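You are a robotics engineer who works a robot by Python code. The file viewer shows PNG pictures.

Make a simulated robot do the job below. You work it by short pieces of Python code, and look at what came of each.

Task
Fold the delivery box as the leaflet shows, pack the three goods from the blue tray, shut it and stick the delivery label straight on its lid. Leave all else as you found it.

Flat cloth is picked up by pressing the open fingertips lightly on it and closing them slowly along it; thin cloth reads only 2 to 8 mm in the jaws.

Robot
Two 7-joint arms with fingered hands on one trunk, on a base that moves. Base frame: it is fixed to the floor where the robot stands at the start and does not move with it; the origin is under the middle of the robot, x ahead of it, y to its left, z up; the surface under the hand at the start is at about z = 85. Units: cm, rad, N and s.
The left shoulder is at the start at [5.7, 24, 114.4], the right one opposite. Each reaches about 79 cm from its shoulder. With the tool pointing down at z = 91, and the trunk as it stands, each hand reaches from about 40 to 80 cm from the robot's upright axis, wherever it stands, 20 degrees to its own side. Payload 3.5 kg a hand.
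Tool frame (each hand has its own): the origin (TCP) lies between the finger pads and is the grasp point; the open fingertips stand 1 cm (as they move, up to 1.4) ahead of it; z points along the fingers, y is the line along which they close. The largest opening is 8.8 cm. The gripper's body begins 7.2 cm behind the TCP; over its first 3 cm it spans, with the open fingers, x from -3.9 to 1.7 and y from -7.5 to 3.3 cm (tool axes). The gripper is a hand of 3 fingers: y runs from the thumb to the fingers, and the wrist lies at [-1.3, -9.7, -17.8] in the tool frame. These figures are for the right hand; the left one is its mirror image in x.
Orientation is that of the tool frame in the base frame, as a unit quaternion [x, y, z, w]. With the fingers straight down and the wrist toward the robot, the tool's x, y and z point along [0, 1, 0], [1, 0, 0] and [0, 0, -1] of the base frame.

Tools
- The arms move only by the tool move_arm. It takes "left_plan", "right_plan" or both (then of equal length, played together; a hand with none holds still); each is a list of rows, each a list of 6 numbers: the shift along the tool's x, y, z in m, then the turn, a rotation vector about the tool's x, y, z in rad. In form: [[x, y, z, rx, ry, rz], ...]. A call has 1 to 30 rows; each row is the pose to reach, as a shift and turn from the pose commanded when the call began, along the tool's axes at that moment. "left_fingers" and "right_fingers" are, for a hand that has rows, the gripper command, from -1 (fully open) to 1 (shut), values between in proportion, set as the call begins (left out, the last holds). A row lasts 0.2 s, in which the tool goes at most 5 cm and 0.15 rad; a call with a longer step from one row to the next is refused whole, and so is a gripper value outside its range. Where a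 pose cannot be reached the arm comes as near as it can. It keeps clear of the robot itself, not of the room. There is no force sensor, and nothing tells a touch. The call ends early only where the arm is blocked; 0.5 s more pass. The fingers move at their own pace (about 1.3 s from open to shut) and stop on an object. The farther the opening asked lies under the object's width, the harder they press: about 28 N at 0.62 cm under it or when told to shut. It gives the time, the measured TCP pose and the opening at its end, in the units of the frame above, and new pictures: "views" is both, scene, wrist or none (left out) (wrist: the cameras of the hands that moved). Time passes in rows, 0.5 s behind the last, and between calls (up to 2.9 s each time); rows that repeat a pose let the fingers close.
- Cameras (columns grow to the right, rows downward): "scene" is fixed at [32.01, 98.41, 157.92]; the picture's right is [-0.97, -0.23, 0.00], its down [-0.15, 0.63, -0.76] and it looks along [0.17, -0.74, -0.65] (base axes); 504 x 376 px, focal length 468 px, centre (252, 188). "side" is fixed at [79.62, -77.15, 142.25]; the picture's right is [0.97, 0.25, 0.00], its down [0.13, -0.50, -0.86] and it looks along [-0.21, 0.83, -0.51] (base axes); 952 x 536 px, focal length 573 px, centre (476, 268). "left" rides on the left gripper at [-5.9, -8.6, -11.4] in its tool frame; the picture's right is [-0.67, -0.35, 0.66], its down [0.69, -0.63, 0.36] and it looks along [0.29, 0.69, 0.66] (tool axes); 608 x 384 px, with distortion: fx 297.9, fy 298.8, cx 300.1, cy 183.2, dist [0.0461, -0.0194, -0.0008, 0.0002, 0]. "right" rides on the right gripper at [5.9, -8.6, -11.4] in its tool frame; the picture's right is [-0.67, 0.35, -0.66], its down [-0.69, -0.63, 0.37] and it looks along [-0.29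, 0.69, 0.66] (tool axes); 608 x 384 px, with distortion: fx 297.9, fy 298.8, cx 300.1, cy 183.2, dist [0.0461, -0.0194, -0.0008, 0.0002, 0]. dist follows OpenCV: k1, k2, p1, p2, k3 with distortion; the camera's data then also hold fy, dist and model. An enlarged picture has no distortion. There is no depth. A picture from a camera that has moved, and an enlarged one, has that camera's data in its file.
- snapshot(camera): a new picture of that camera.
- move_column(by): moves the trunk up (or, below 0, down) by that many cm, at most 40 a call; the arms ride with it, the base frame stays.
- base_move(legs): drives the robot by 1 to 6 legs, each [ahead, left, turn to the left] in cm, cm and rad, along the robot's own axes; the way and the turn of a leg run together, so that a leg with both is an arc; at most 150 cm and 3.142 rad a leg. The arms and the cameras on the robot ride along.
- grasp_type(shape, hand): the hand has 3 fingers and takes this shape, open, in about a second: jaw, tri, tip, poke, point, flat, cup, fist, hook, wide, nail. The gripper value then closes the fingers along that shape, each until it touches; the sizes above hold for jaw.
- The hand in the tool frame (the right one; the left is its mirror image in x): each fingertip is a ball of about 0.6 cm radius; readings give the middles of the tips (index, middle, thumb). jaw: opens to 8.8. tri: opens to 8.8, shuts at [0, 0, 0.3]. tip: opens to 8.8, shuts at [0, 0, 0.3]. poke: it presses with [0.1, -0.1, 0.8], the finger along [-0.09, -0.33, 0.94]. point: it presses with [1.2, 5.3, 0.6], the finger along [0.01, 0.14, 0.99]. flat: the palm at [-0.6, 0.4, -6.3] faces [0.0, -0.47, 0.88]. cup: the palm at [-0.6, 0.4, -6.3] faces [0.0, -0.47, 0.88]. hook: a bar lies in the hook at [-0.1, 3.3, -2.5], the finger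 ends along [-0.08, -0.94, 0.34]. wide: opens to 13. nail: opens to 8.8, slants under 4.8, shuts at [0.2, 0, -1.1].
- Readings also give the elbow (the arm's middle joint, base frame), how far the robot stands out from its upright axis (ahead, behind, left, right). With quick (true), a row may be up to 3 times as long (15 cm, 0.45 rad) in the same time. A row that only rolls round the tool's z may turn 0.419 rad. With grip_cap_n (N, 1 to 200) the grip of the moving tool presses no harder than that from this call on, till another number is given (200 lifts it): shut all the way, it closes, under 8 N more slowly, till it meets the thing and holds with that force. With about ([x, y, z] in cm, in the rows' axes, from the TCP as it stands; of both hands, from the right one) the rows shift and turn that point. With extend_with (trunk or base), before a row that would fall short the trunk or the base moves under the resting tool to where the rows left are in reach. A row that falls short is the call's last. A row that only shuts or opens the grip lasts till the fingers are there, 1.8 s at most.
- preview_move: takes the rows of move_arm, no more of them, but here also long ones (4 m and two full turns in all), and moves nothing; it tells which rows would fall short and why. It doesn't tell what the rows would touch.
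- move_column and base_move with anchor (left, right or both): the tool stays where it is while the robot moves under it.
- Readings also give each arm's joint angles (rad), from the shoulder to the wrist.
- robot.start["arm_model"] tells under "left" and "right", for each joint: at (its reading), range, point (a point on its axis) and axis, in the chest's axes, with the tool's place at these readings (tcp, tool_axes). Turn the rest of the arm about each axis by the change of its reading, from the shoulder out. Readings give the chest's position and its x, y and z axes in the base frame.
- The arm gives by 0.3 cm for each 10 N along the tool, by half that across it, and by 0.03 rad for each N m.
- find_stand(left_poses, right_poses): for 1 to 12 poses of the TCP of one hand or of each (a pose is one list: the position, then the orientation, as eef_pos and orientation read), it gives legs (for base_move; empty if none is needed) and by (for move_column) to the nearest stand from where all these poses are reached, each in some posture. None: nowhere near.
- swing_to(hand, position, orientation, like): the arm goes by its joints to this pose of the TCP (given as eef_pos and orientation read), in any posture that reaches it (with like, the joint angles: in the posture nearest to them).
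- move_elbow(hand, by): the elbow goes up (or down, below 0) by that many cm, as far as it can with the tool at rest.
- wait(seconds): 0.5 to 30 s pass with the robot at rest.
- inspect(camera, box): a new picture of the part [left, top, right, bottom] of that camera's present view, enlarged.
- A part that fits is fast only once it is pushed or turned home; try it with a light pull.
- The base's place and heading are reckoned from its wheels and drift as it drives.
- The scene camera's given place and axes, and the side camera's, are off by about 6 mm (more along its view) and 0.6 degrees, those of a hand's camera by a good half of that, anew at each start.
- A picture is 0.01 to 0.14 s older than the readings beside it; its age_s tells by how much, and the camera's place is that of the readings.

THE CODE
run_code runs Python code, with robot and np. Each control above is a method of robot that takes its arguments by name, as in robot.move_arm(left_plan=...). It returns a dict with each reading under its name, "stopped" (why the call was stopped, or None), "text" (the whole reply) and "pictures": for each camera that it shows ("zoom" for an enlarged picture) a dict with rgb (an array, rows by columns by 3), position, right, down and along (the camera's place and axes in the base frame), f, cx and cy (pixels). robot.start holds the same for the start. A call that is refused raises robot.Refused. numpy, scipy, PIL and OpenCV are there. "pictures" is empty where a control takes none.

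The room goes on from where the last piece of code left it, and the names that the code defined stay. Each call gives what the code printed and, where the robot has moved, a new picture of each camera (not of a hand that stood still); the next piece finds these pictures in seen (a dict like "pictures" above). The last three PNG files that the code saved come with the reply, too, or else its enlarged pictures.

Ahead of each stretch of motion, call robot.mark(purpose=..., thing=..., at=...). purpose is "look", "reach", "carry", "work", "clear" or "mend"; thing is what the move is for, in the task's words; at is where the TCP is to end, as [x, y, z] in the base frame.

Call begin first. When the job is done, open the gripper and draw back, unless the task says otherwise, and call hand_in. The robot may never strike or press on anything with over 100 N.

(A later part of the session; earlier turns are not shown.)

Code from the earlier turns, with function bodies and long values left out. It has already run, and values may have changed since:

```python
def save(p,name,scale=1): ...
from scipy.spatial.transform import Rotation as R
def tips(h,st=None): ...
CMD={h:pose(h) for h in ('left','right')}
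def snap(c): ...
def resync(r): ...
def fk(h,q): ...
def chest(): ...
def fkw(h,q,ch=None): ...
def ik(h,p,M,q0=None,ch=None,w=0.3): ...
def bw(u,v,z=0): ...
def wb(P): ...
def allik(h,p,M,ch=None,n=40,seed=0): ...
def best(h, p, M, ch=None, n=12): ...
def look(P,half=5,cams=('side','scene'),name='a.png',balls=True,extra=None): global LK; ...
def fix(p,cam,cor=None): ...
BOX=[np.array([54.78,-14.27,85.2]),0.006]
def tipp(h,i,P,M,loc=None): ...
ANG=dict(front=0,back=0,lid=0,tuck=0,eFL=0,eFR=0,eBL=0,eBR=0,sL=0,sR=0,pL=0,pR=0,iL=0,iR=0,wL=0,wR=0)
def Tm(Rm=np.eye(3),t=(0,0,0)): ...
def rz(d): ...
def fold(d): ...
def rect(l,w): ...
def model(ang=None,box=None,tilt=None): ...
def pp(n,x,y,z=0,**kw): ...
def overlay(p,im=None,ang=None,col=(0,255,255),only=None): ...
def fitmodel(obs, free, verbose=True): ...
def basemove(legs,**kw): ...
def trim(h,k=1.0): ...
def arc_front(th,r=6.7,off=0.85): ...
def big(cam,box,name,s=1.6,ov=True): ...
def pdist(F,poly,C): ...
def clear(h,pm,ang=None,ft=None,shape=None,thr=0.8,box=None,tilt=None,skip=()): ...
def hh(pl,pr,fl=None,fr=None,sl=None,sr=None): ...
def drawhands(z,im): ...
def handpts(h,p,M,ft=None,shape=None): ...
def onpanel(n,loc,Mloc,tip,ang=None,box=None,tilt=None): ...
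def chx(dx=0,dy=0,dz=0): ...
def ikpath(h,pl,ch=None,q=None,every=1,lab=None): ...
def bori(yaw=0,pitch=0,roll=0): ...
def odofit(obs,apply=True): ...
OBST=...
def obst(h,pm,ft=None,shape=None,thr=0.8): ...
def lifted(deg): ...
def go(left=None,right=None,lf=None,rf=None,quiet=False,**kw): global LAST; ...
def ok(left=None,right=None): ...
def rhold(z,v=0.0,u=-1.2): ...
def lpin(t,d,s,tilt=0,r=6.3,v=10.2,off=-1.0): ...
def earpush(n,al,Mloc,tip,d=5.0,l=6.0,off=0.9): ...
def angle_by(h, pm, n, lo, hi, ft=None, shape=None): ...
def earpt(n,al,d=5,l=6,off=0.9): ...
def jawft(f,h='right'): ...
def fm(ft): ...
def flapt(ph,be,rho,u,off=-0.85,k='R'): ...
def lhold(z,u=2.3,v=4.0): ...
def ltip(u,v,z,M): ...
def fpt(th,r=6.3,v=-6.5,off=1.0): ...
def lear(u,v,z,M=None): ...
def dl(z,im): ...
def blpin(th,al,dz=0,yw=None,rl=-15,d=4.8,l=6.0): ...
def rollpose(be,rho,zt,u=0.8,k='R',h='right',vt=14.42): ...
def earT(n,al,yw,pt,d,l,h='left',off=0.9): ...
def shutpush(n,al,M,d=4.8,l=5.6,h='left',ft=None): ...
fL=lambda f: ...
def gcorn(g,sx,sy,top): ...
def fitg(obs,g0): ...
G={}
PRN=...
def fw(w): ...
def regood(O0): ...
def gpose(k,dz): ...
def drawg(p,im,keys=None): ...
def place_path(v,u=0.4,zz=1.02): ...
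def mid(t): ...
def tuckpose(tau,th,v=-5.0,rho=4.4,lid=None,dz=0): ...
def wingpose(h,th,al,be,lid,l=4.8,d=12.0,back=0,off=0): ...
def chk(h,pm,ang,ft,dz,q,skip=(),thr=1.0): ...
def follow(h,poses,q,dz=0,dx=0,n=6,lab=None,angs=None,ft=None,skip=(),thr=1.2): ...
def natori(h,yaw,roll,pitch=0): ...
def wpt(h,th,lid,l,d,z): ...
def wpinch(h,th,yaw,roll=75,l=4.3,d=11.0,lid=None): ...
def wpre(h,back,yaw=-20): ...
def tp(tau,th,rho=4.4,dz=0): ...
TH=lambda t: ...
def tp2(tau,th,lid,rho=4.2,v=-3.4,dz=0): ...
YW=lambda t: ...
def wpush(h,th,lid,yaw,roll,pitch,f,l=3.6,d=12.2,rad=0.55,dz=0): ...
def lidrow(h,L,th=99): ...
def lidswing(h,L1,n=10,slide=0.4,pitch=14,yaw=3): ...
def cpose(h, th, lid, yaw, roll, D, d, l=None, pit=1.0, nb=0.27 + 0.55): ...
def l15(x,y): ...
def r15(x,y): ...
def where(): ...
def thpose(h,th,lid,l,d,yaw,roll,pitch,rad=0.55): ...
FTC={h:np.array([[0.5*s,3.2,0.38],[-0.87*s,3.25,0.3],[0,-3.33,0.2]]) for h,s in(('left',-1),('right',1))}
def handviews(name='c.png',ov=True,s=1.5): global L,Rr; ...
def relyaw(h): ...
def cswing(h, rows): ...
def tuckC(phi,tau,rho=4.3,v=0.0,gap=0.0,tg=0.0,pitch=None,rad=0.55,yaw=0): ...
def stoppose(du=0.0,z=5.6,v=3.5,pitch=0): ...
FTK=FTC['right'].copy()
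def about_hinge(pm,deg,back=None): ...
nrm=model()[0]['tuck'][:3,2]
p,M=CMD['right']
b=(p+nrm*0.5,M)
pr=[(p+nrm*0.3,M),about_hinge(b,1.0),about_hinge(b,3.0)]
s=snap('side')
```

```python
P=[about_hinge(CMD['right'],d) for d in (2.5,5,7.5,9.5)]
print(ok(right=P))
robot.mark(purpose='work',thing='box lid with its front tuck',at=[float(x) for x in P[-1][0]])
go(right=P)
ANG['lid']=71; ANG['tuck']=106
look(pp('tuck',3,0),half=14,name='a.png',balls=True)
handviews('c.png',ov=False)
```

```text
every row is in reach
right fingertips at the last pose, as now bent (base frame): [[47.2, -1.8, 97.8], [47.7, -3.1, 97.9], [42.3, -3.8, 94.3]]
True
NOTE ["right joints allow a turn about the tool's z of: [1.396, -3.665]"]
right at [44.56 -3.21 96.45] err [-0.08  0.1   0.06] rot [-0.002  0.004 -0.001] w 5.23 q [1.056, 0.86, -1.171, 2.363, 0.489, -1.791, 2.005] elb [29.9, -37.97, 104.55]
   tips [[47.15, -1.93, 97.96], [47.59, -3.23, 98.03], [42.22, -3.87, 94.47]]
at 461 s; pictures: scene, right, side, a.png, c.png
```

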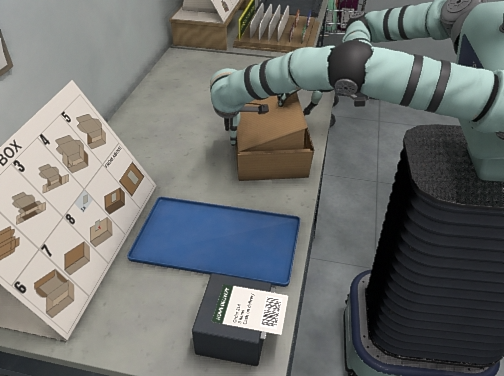

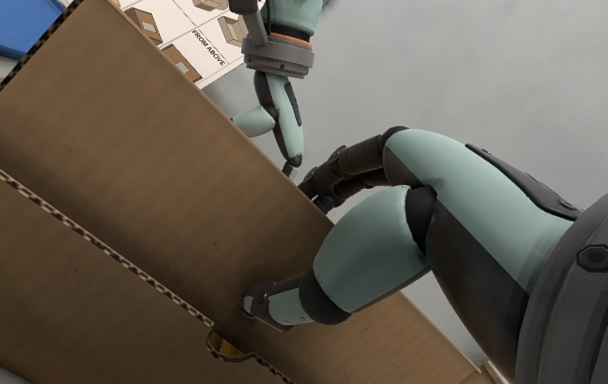

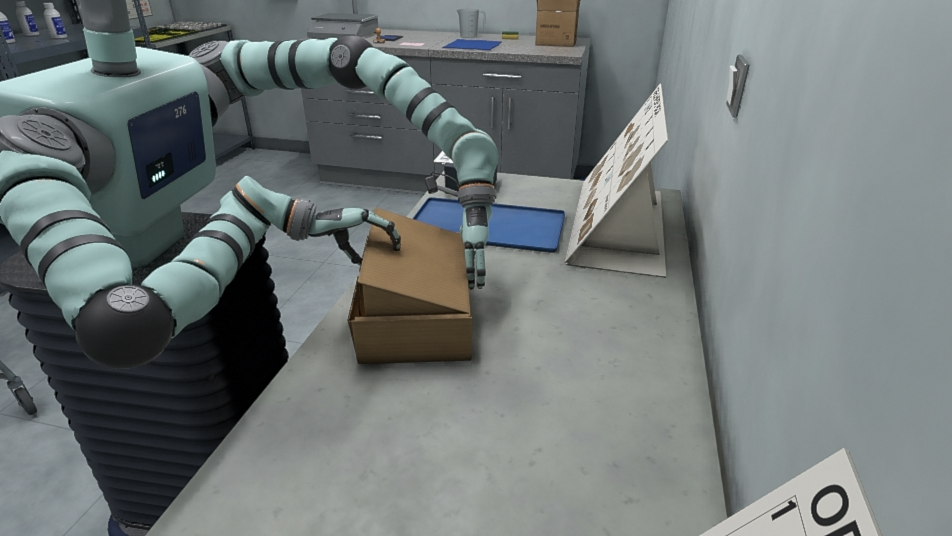

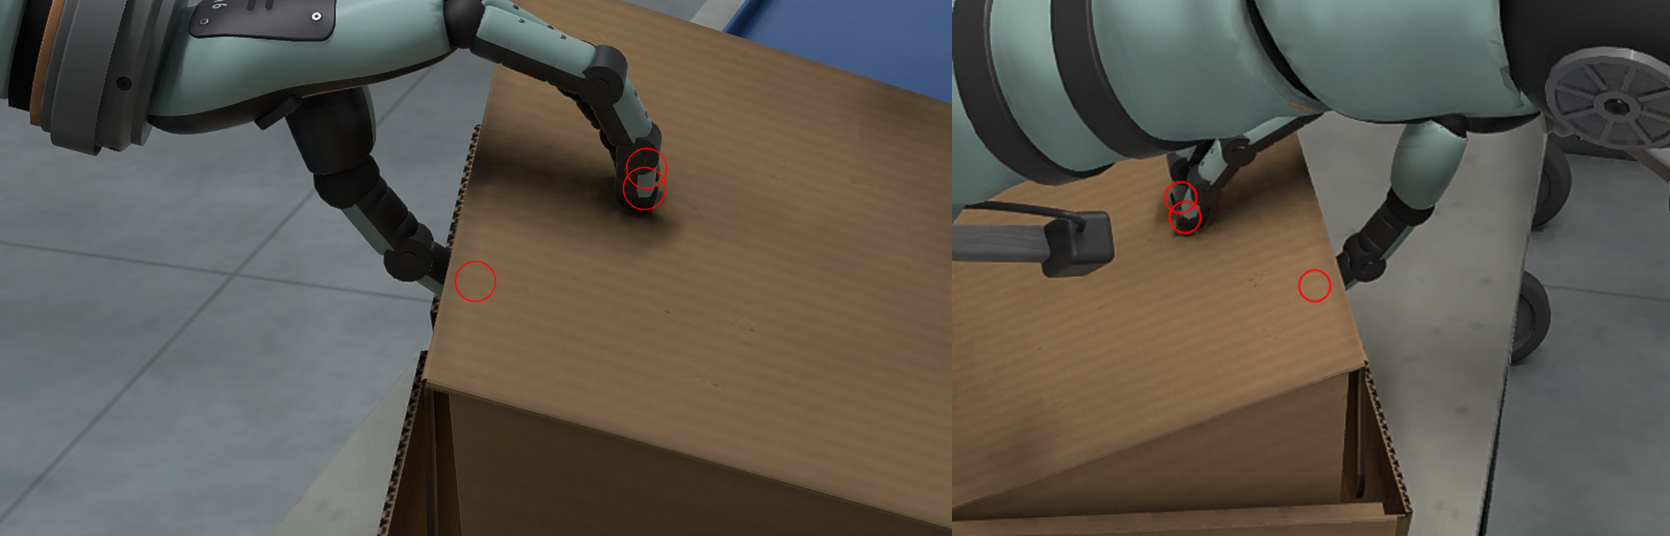

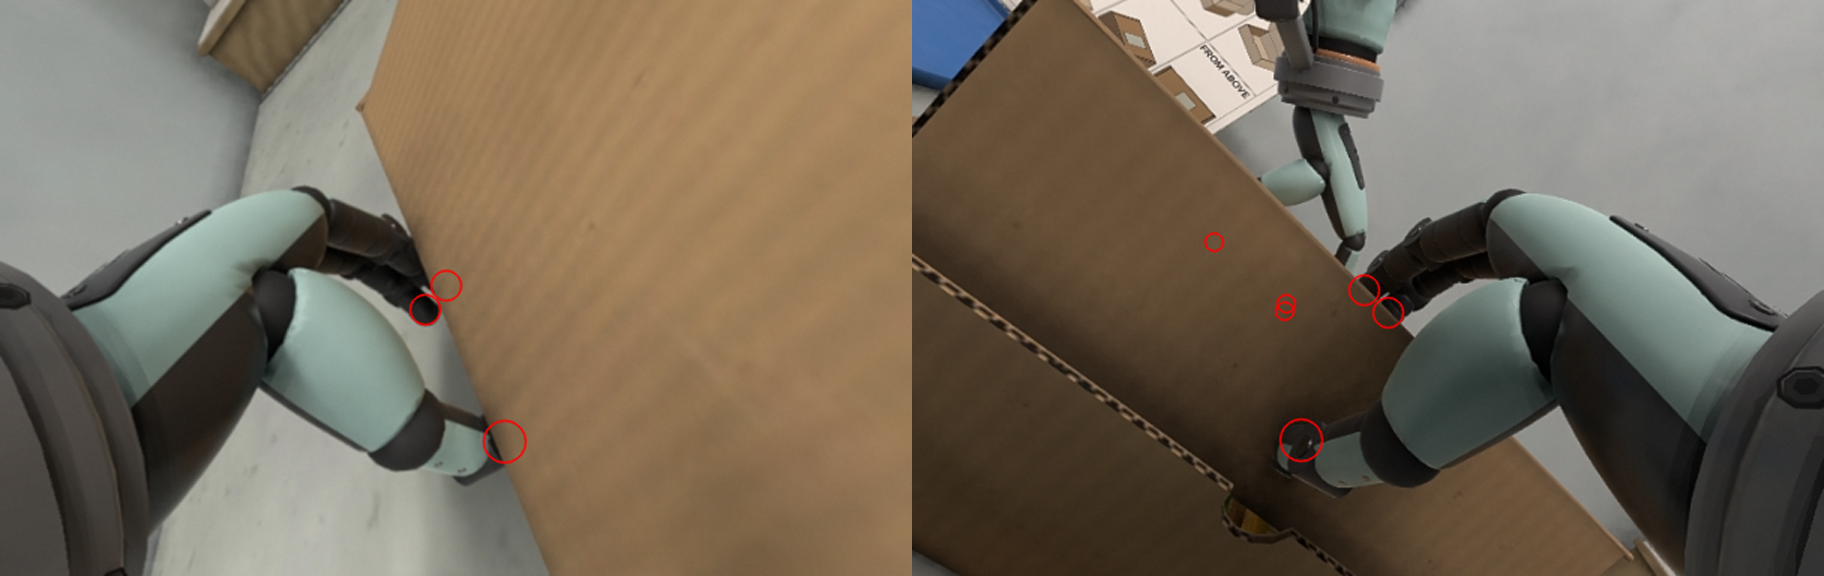

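```python
where()
def fp(phi,d,pitch,v=0.1,gap=0.0,ft=None):
    ft=FTK if ft is None else ft
    lid=phi+90-ANG['back']; F=model({'lid':lid})[0]['lid']
    M=bori(0,pitch); P=(F@np.array([d,v,-0.27-0.58-gap,1]))[:3]
    return (P-M@ft[:2].mean(0),M)
T=tips('right'); print(np.round([wb(t) for t in T],2))
for phi,d,pt in [(72.6,11.85,34),(71.5,11.85,34),(71,11.85,34),(72,12.6,26),(74,13.5,21),(78,14.2,20),(83,14.5,20),(88,14.5,20),(91,14.5,20)]:
    pm=fp(phi,d,pt); a={'lid':phi+90-ANG['back'],'tuck':95}
    print(phi,d,pt,np.round(pm[0],2),'fing',np.round(wb(pm[0]+pm[1]@FTK[0]),2),'thumb',np.round(wb(pm[0]+pm[1]@FTK[2]),2),'|',clear('right',pm,ang=a,ft=FTK,thr=0.9),'|',hh(CMD['left'],pm,FTC['left'],FTK))
```

```text
left fingers(lid d,v,n) [[-1.79, -0.73, 1.95], [-3.14, -0.65, 1.6]] thumb(l,d,n) [1.59 2.03 6.8 ]
right fingers(lid d,v,n) [[11.83, 0.68, -1.39], [11.83, -0.69, -1.46]] thumb(l,d,n) [ 3.3  15.83 12.87]
[[-2.45  0.68 12.76]
 [-2.43 -0.69 12.83]
 [-7.73  0.31  9.27]]
72.6 11.85 34 [44.37 -3.22 95.93] fing [-2.62  0.79 12.2 ] thumb [-8.14  0.29  8.7 ] | tip2-front 0.7, f0-lid 0.7, tip0-lid -0.0, f1-lid 0.8, tip1-lid 0.0, th-tuck -0.6, tip2-tuck -0.3 | palm/tip0 9.8
71.5 11.85 34 [44.45 -3.19 96.14] fing [-2.54  0.79 12.42] thumb [-8.05  0.29  8.91] | f0-lid 0.7, tip0-lid -0.0, f1-lid 0.8, tip1-lid 0.0, th-tuck -0.7, tip2-tuck -0.2 | palm/tip0 9.7
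71 11.85 34 [44.49 -3.18 96.24] fing [-2.5   0.79 12.51] thumb [-8.01  0.29  9.01] | f0-lid 0.7, tip0-lid -0.0, f1-lid 0.8, tip1-lid 0.0, th-tuck -0.7, tip2-tuck -0.1 | palm/tip0 9.7
72 12.6 26 [43.56 -3.48 96.69] fing [-3.3   0.79 12.55] thumb [-9.24  0.29  9.85] | f0-lid 0.8, tip0-lid -0.0, f1-lid 0.9, tip1-lid 0.0, th-tuck 0.6, tip2-tuck 0.1 | cam/f0 10.0
74 13.5 21 [42.5  -3.81 96.8 ] fing [-4.32  0.79 12.39] thumb [-10.48   0.29  10.22] | f0-lid 0.8, tip0-lid -0.0, f1-lid 0.9, tip1-lid 0.0 | cam/f0 10.4
78 14.2 20 [41.57 -4.11 96.1 ] fing [-5.29  0.79 11.63] thumb [-11.49   0.29   9.57] | f0-lid 0.8, tip0-lid -0.0, tip1-lid 0.0 | cam/f0 11.0
83 14.5 20 [41.02 -4.28 94.92] fing [-5.87  0.79 10.46] thumb [-12.07   0.29   8.4 ] | f0-lid 0.8, tip0-lid -0.0, tip1-lid 0.0 | cam/f0 11.6
88 14.5 20 [40.85 -4.33 93.67] fing [-6.04  0.79  9.21] thumb [-12.24   0.29   7.14] | f0-lid 0.9, tip0-lid -0.0, tip1-lid 0.0 | cam/f0 12.1
91 14.5 20 [40.8  -4.35 92.91] fing [-6.09  0.78  8.45] thumb [-12.29   0.29   6.38] | f0-lid 0.9, tip0-lid -0.0, tip1-lid 0.0 | cam/f0 12.4
at 461 s; pictures: none, as the robot has not moved
```

```python
P=[fp(*a) for a in [(70.8,12.2,29),(71.5,12.8,24),(73.5,13.5,21),(76.5,14.1,20),(80,14.4,20),(83,14.5,20),(85.5,14.5,20)]]
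print(ok(right=P))
robot.mark(purpose='work',thing='box lid',at=[float(x) for x in P[-1][0]])
go(right=P)
ANG['lid']=84; ANG['tuck']=92
look(pp('lid',12,0),half=16,name='a.png',balls=True)
handviews('c.png',ov=False)
```

```text
every row is in reach
right fingertips at the last pose, as now bent (base frame): [[43.8, -2.6, 95.0], [44.3, -4.0, 95.1], [38.2, -4.8, 92.8]]
True
NOTE ["right joints allow a turn about the tool's z of: [1.047, -1.222]"]
right at [40.95 -4.2  94.43] err [0.03 0.11 0.13] rot [ 0.004 -0.004 -0.   ] w 5.28 q [1.068, 0.866, -1.119, 2.428, 0.841, -1.92, 2.028] elb [29.99, -38.28, 105.2]
   tips [[43.67, -2.81, 95.17], [44.14, -4.13, 95.27], [38.07, -5.04, 92.98]]
at 463 s; pictures: scene, right, side, a.png, c.png
```

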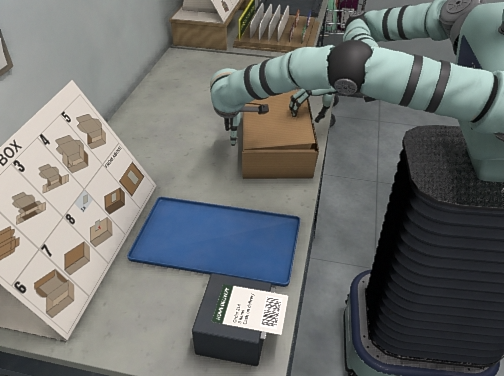

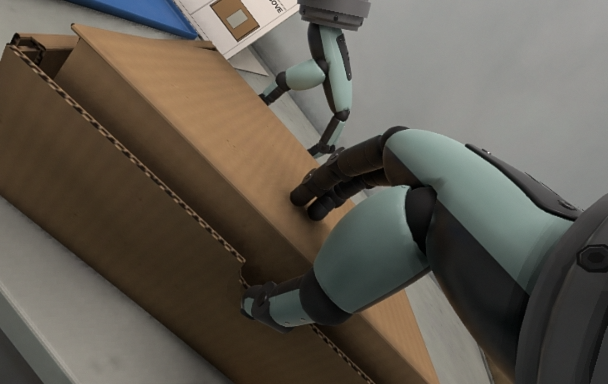

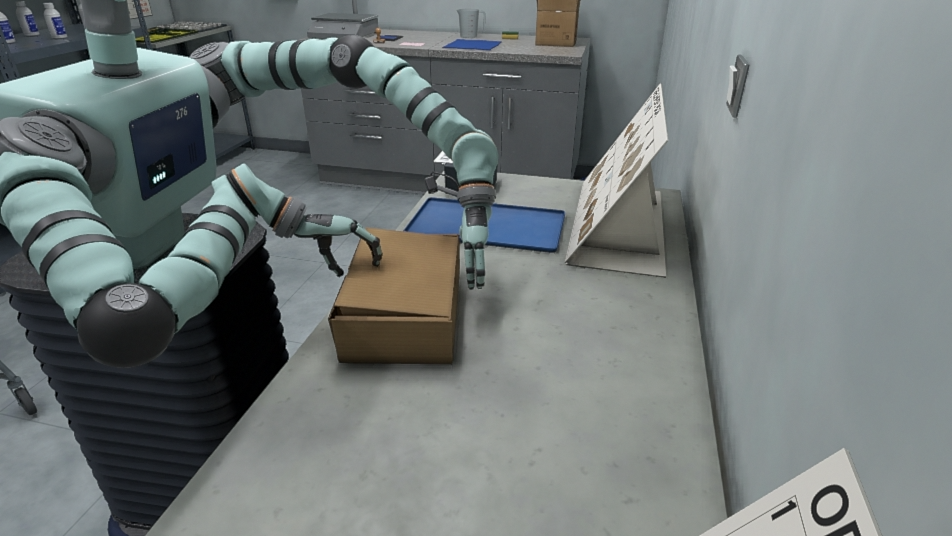

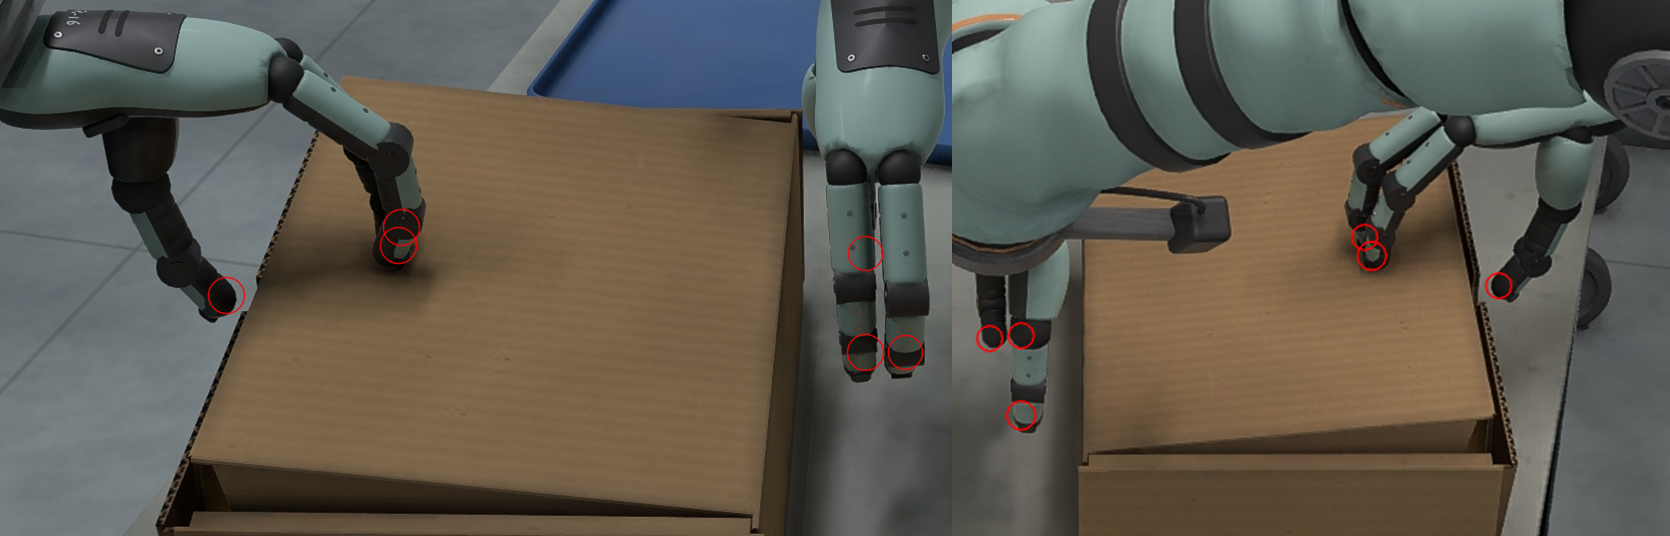

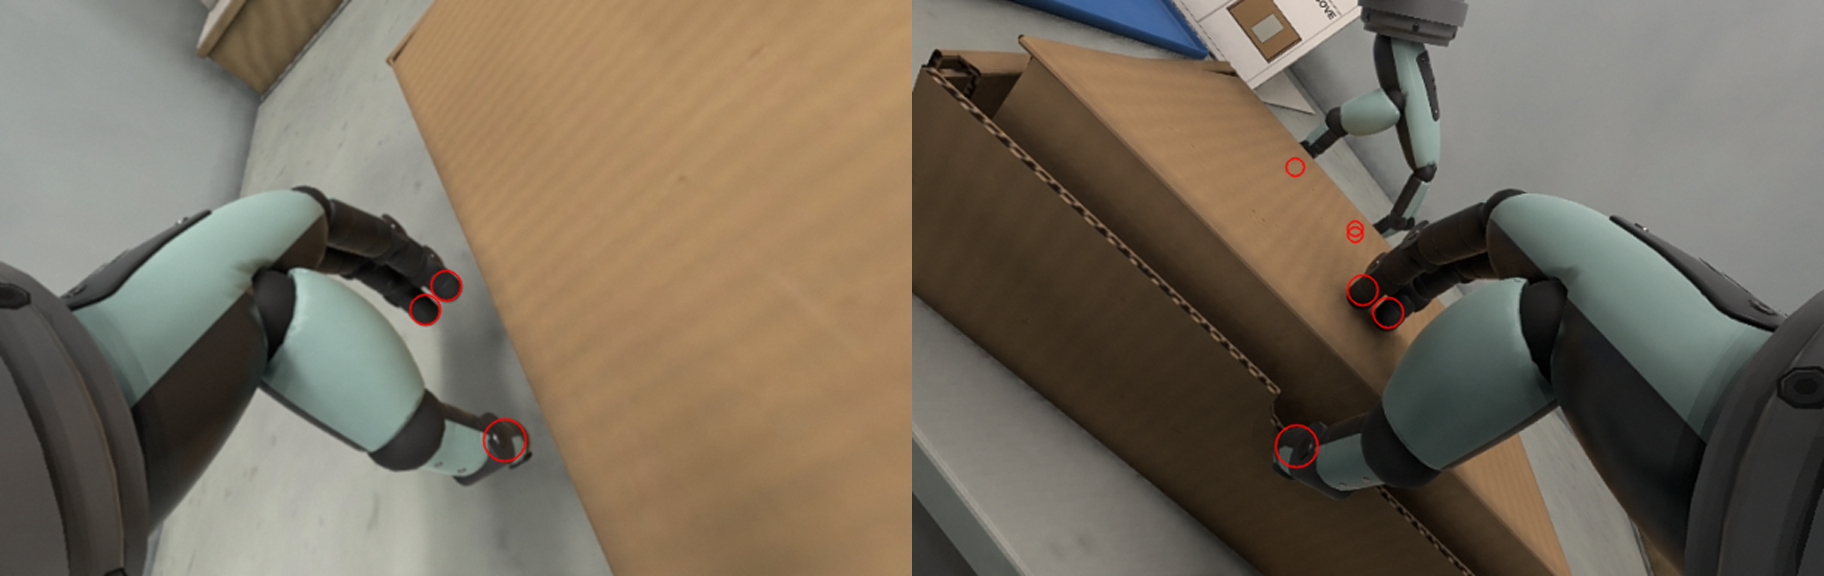

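```python
q1=big('side',[310,200,500,380],'a.png',s=1.4,ov=False)
q2=big('scene',[220,80,340,190],'b.png',s=1.8,ov=False)
q3=big('scene',[60,150,160,260],'c.png',s=2,ov=False)
print(q1['rgb'].shape,q2['rgb'].shape)
```

```text
(750, 1333, 3) (677, 907, 3)
at 463 s; pictures: a.png, b.png, c.png
```

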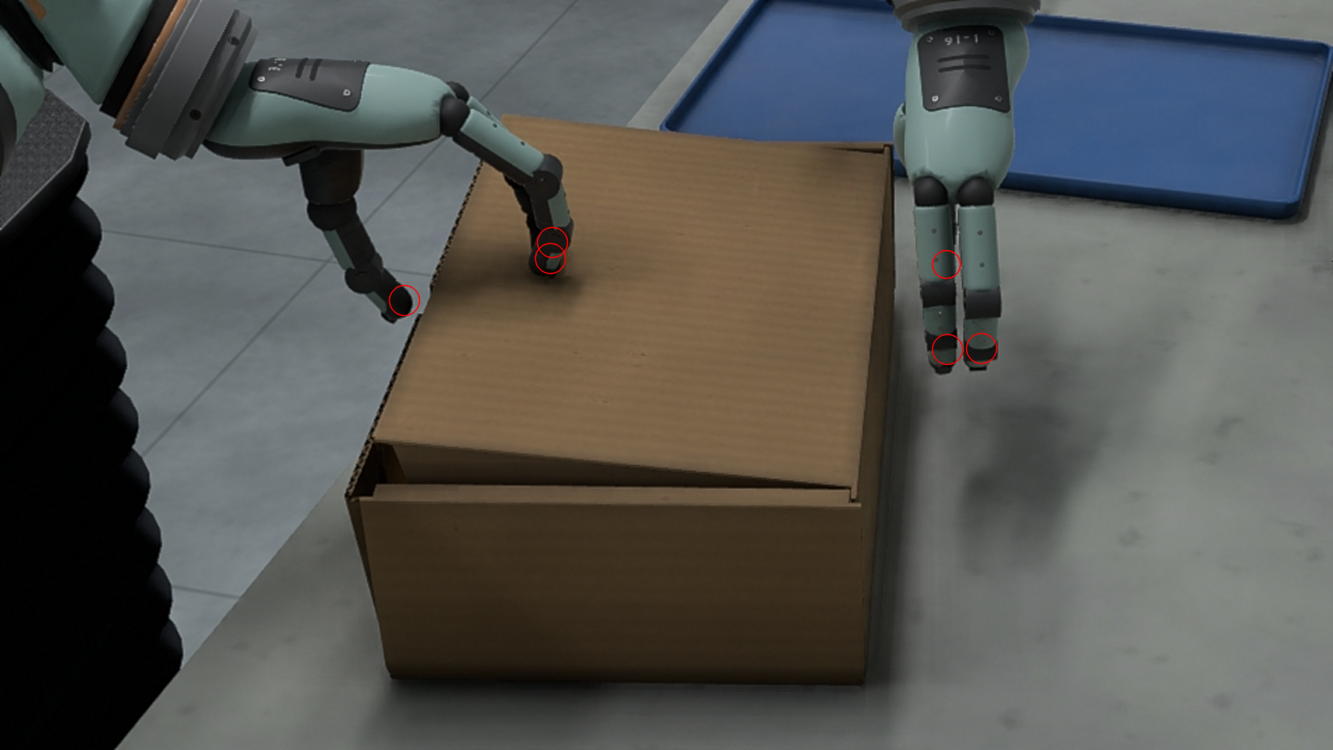

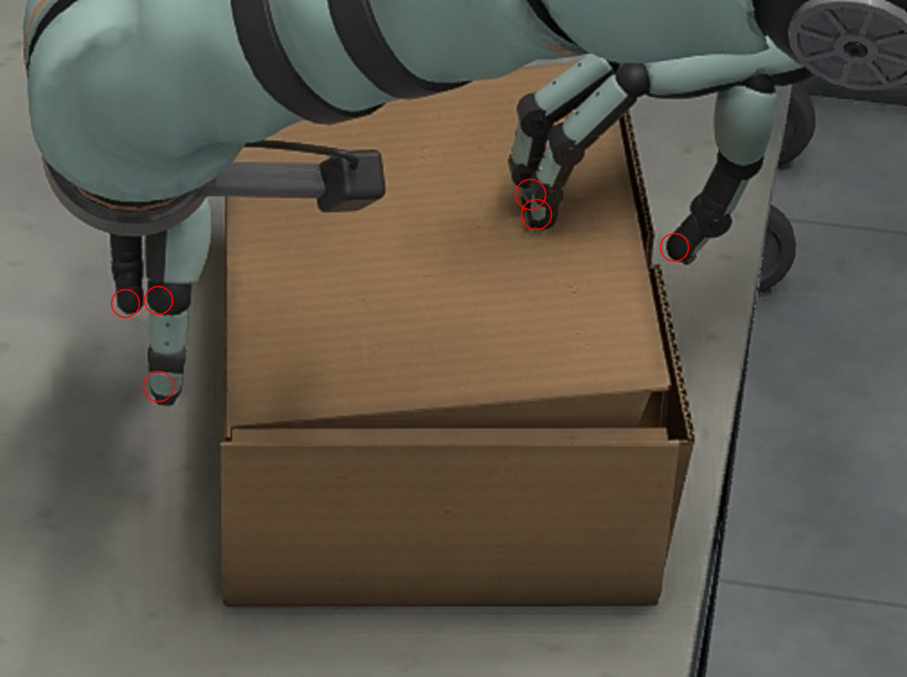

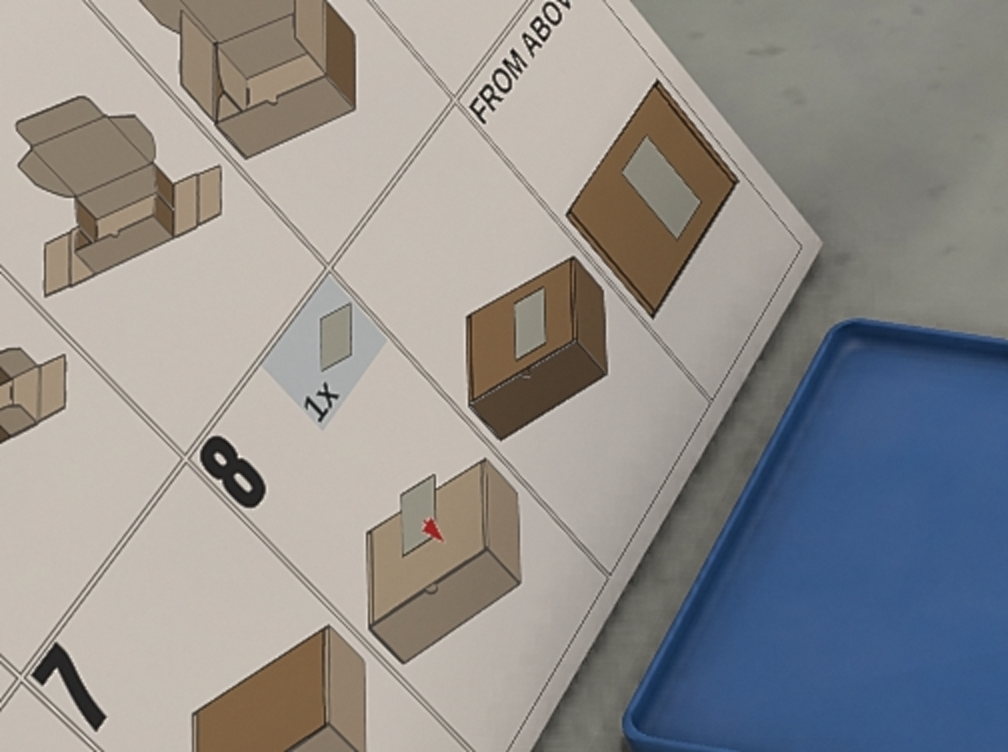

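```python
obs=[(q1,(391,679),'base',(-8.75,-13.8,-0.25)),(q1,(863,684),'base',(8.75,-13.8,-0.25)),
     (q2,(658,604),'base',(-8.75,13.8,-0.25)),(q2,(224,605),'base',(8.75,13.8,-0.25))]
fitmodel(obs,['xy','yaw'])
obs2=[(q1,(374,440),'lid',(16.75,-12.5,-0.27)),(q1,(503,115),'lid',(16.75,12.5,-0.27)),(q2,(668,388),'lid',(16.75,12.5,-0.27)),
      (q1,(851,487),'lid',(0,-12.5,-0.27)),(q2,(231,426),'lid',(0,12.5,-0.27)),(q1,(346,495),'front',(7.85,13.3,-0.27)),(q2,(693,442),'front',(7.85,-13.3,-0.27))]
fitmodel(obs2,['lid','back','front'])
where()
print(np.round([wb(t) for t in tips('right')],2))
save(overlay(q1,q1['rgb'].copy()),'a.png'); save(overlay(q2,q2['rgb'].copy()),'b.png')
```

```text
BOX [array([47.951, -2.631, 85.2  ]), np.float64(0.23380256348729428)] tilt [0 0] {} res [-0.12  0.16  0.11  0.19  0.09  0.17 -0.09  0.21]
BOX [array([47.951, -2.631, 85.2  ]), np.float64(0.23380256348729428)] tilt [0 0] {'lid': 82.5, 'back': 92.4, 'front': 86.9} res [-0.03  0.01  0.01  0.05  0.04 -0.06  0.03 -0.25 -0.03 -0.25 -0.    0.02  0.01 -0.18]
left fingers(lid d,v,n) [[-3.29, 0.32, 2.12], [-4.67, 0.49, 2.06]] thumb(l,d,n) [1.87 3.12 5.75]
right fingers(lid d,v,n) [[12.66, 0.82, -0.96], [12.51, -0.57, -1.07]] thumb(l,d,n) [ 1.54 18.41 12.47]
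[[ -4.21   0.82   9.97]
 [ -4.05  -0.57  10.07]
 [-10.17  -0.06   7.78]]
at 463 s; pictures: a.png, b.png
```

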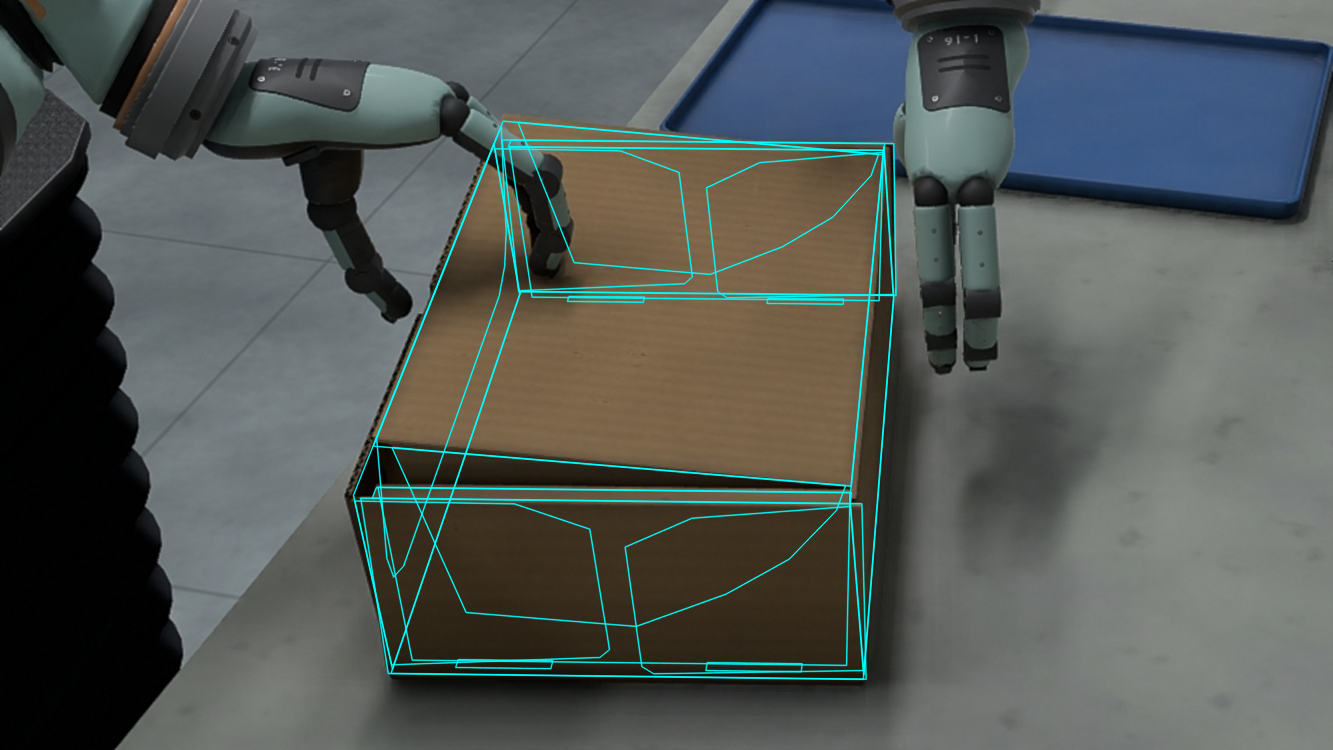

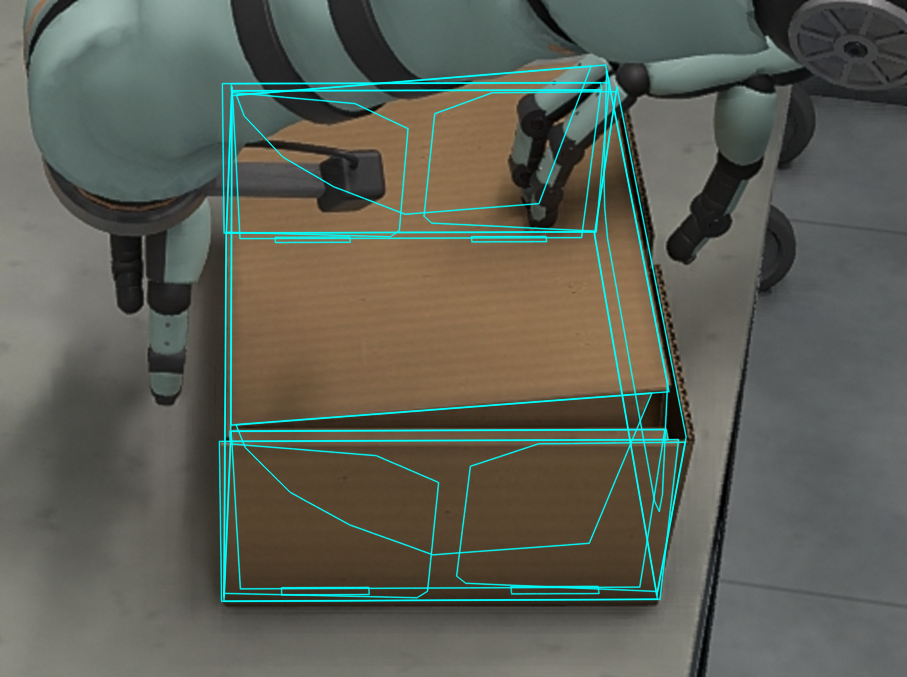

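```python
p0,M0_=CMD['right']
uu=np.array([np.cos(BOX[1]),np.sin(BOX[1]),0]); vv=np.array([-uu[1],uu[0],0]); zz=np.array([0,0,1.])
P=[(p0-zz*d-uu*d*0.08,M0_) for d in (0.55,1.05,1.4)]
print(ok(right=P))
robot.mark(purpose='work',thing='box lid (press home)',at=[float(x) for x in P[-1][0]])
go(right=P)
ANG['lid']=88.3
print(np.round([wb(t) for t in tips('right')],2))
q1=big('side',[310,200,500,380],'a.png',s=1.4,ov=False)
q2=big('scene',[220,80,340,190],'b.png',s=1.8,ov=False)
handviews('c.png',ov=False)
```

```text
every row is in reach
right fingertips at the last pose, as now bent (base frame): [[43.6, -2.7, 93.5], [44.1, -4.0, 93.6], [38.0, -5.0, 91.4]]
True
NOTE ["right joints allow a turn about the tool's z of: [1.047, -1.222]"]
right at [40.79 -4.13 92.94] err [-0.02  0.21  0.04] rot [ 0.004 -0.004 -0.   ] w 5.21 q [1.038, 0.86, -1.143, 2.414, 0.778, -1.888, 2.018] elb [29.66, -38.17, 104.05]
   tips [[43.65, -2.75, 93.72], [43.94, -4.03, 93.63], [37.91, -4.97, 91.49]]
[[ -4.21   0.88   8.52]
 [ -4.22  -0.43   8.43]
 [-10.31   0.05   6.29]]
at 464 s; pictures: scene, right, side, a.png, b.png, c.png
```

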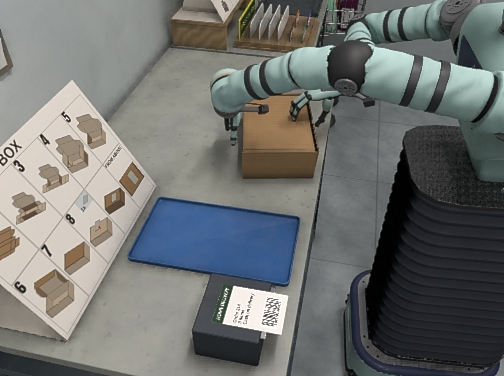

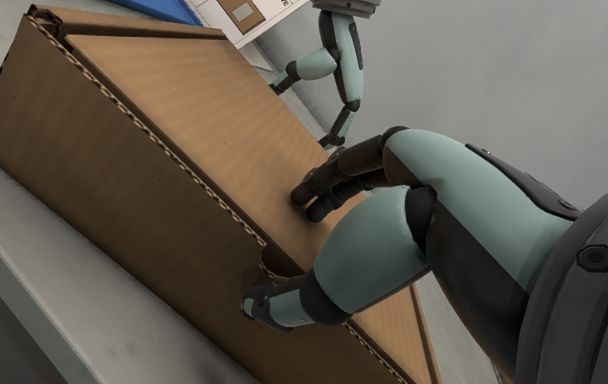

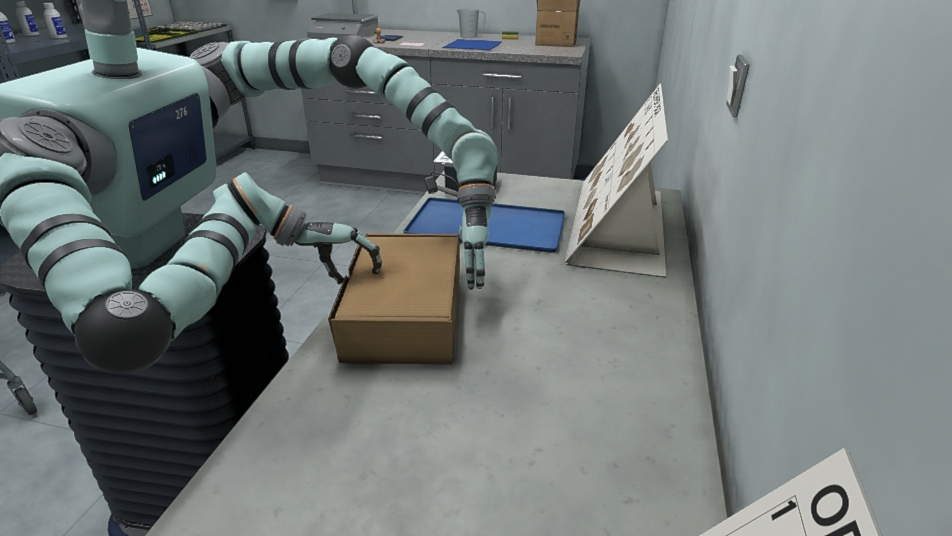

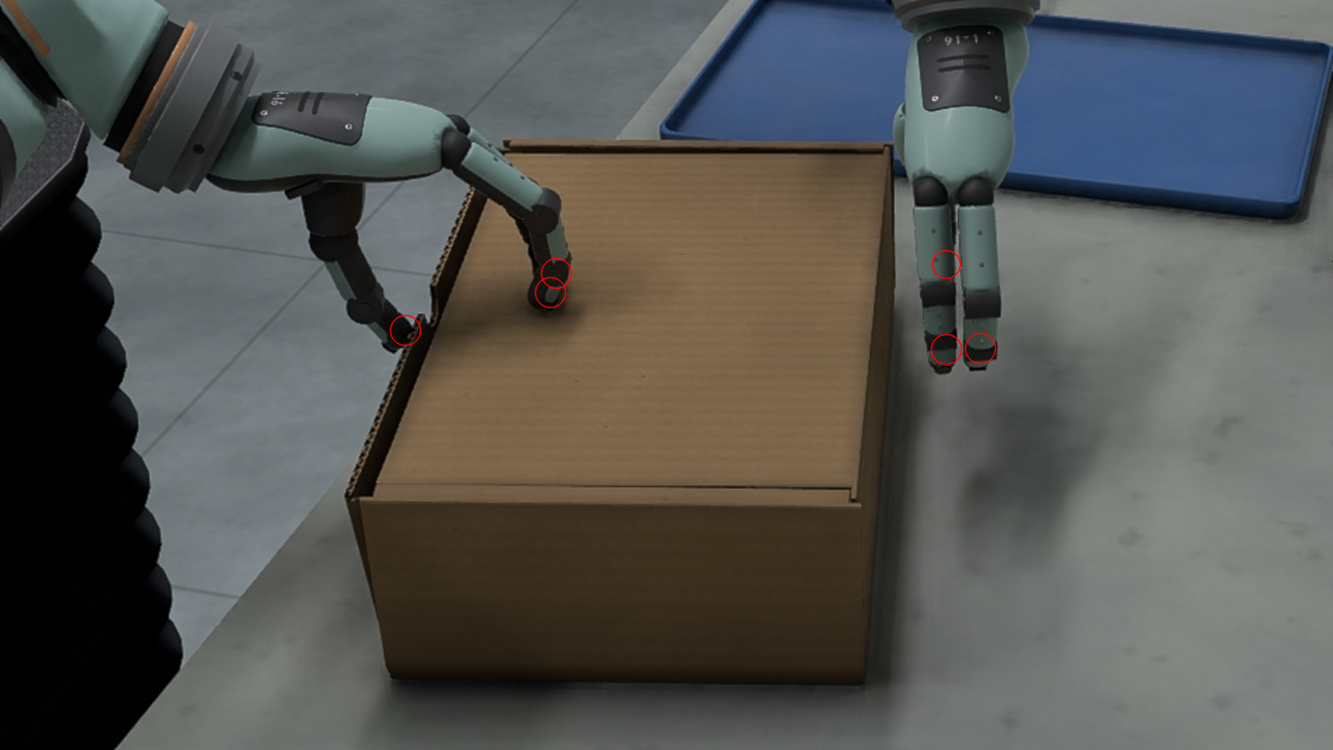

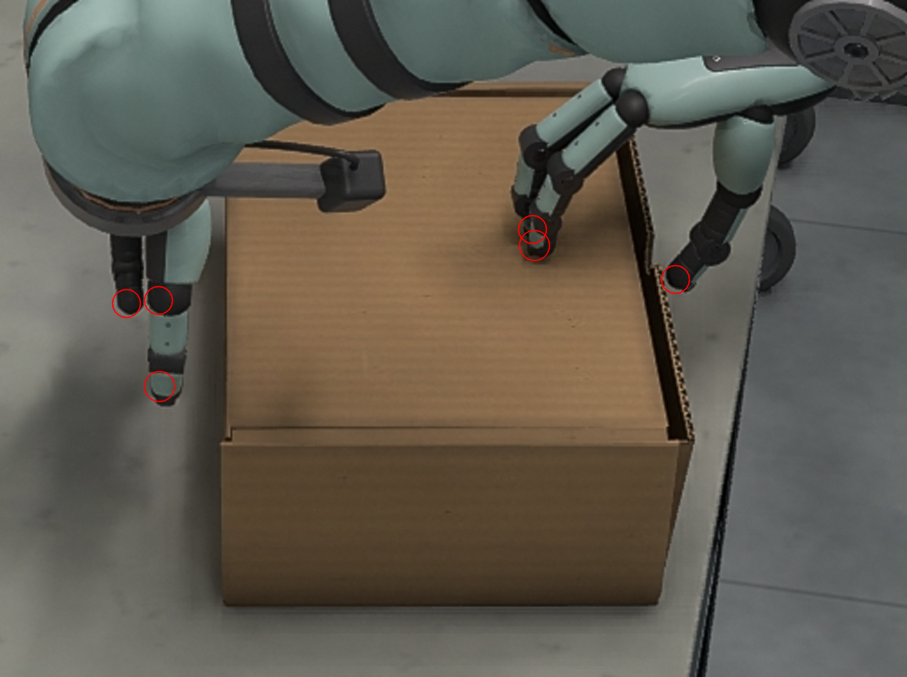

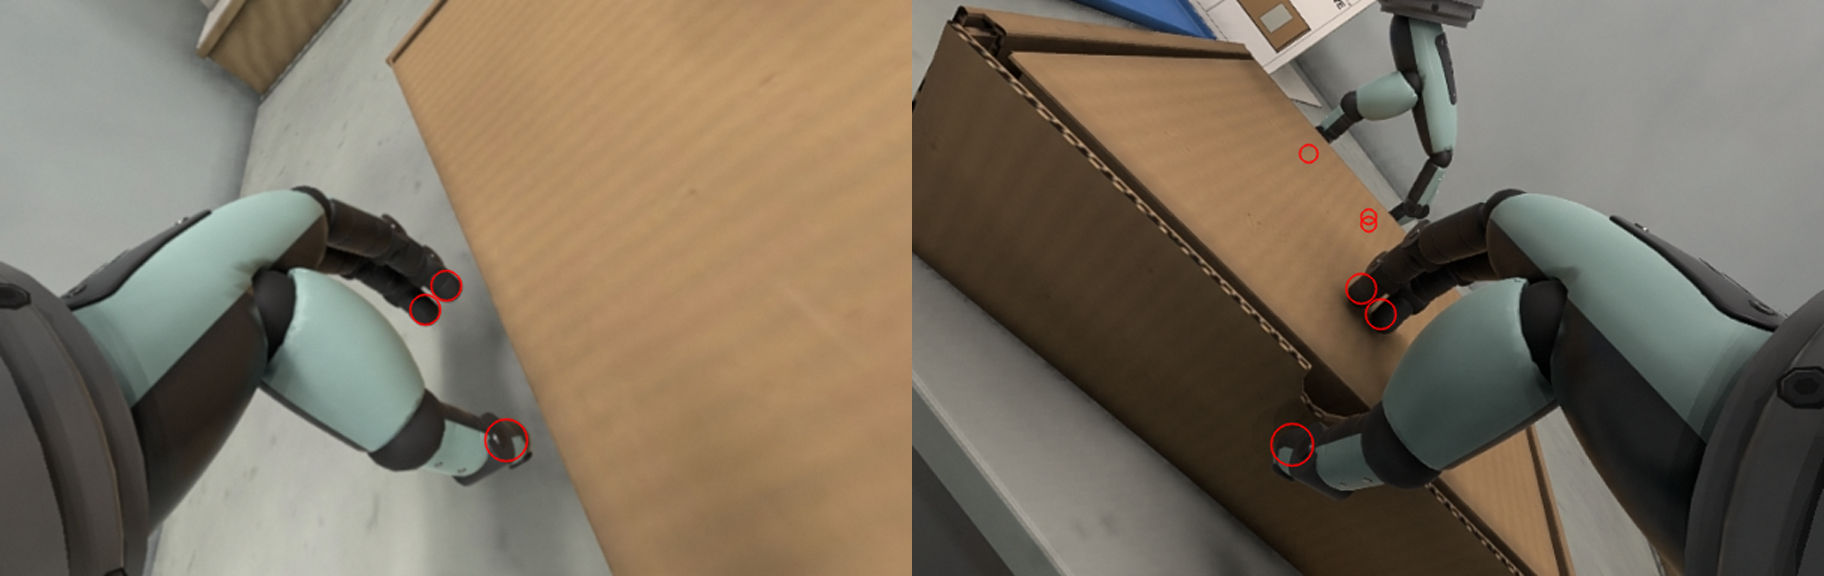

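```python
qa=big('scene',[185,262,305,372],'a.png',s=2.2,ov=False)
qb=big('side',[410,140,490,205],'b.png',s=1.5,ov=False)
print(qa['rgb'].shape,qb['rgb'].shape)
print(OBST,PRN)
print(LAST['text'])
```

```text
(827, 1109, 3) (804, 1428, 3)
{'leaflet': ([72, 20.5, 84], [95, 66, 120]), 'printer': ([38.2, 48.4, 84], [50.3, 60.9, 92.3]), 'label': ([35.6, 50.4, 92.2], [47.5, 58.6, 92.5])} [44.742 53.797  0.023 10.999 11.852  7.281]
t: 464.1
left_eef_pos: [58.36, 3.5, 91.02]
left_orientation: [0.985, 0.175, -0.001, 0.0]
left_width: 5.17
left_shape: jaw
left_fingertips: [[-0.54, 3.2, 0.32], [0.85, 3.19, 0.38], [0.07, -3.24, 0.16]]
left_joint angles: [1.957, 0.304, -2.402, 0.838, 0.028, 0.838, 1.597]
left_elbow: [31.56, 21.43, 121.3]
right_eef_pos: [40.79, -4.13, 92.94]
right_orientation: [0.582, 0.794, 0.143, 0.103]
right_width: 5.21
right_shape: jaw
right_fingertips: [[0.45, 3.22, 0.36], [-0.85, 3.09, 0.4], [0.06, -3.32, 0.32]]
right_joint angles: [1.038, 0.86, -1.143, 2.414, 0.778, -1.888, 2.018]
right_elbow: [29.66, -38.17, 104.05]
right joints allow a turn about the tool's z of: [1.047, -1.222]
trunk travel left (down, up): [-22.6, 22.8]
robot x, y, heading: [-3.84, -0.66, 0.091]
stands out: [65.8, 26.5, 30.2, 47.0]
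chest position: [-2.1, -0.63, 114.94]
chest axes: [[0.9855, 0.0948, -0.141], [-0.0956, 0.9954, 0.0008], [0.1405, 0.0127, 0.99]]
at 464 s; pictures: a.png, b.png
```

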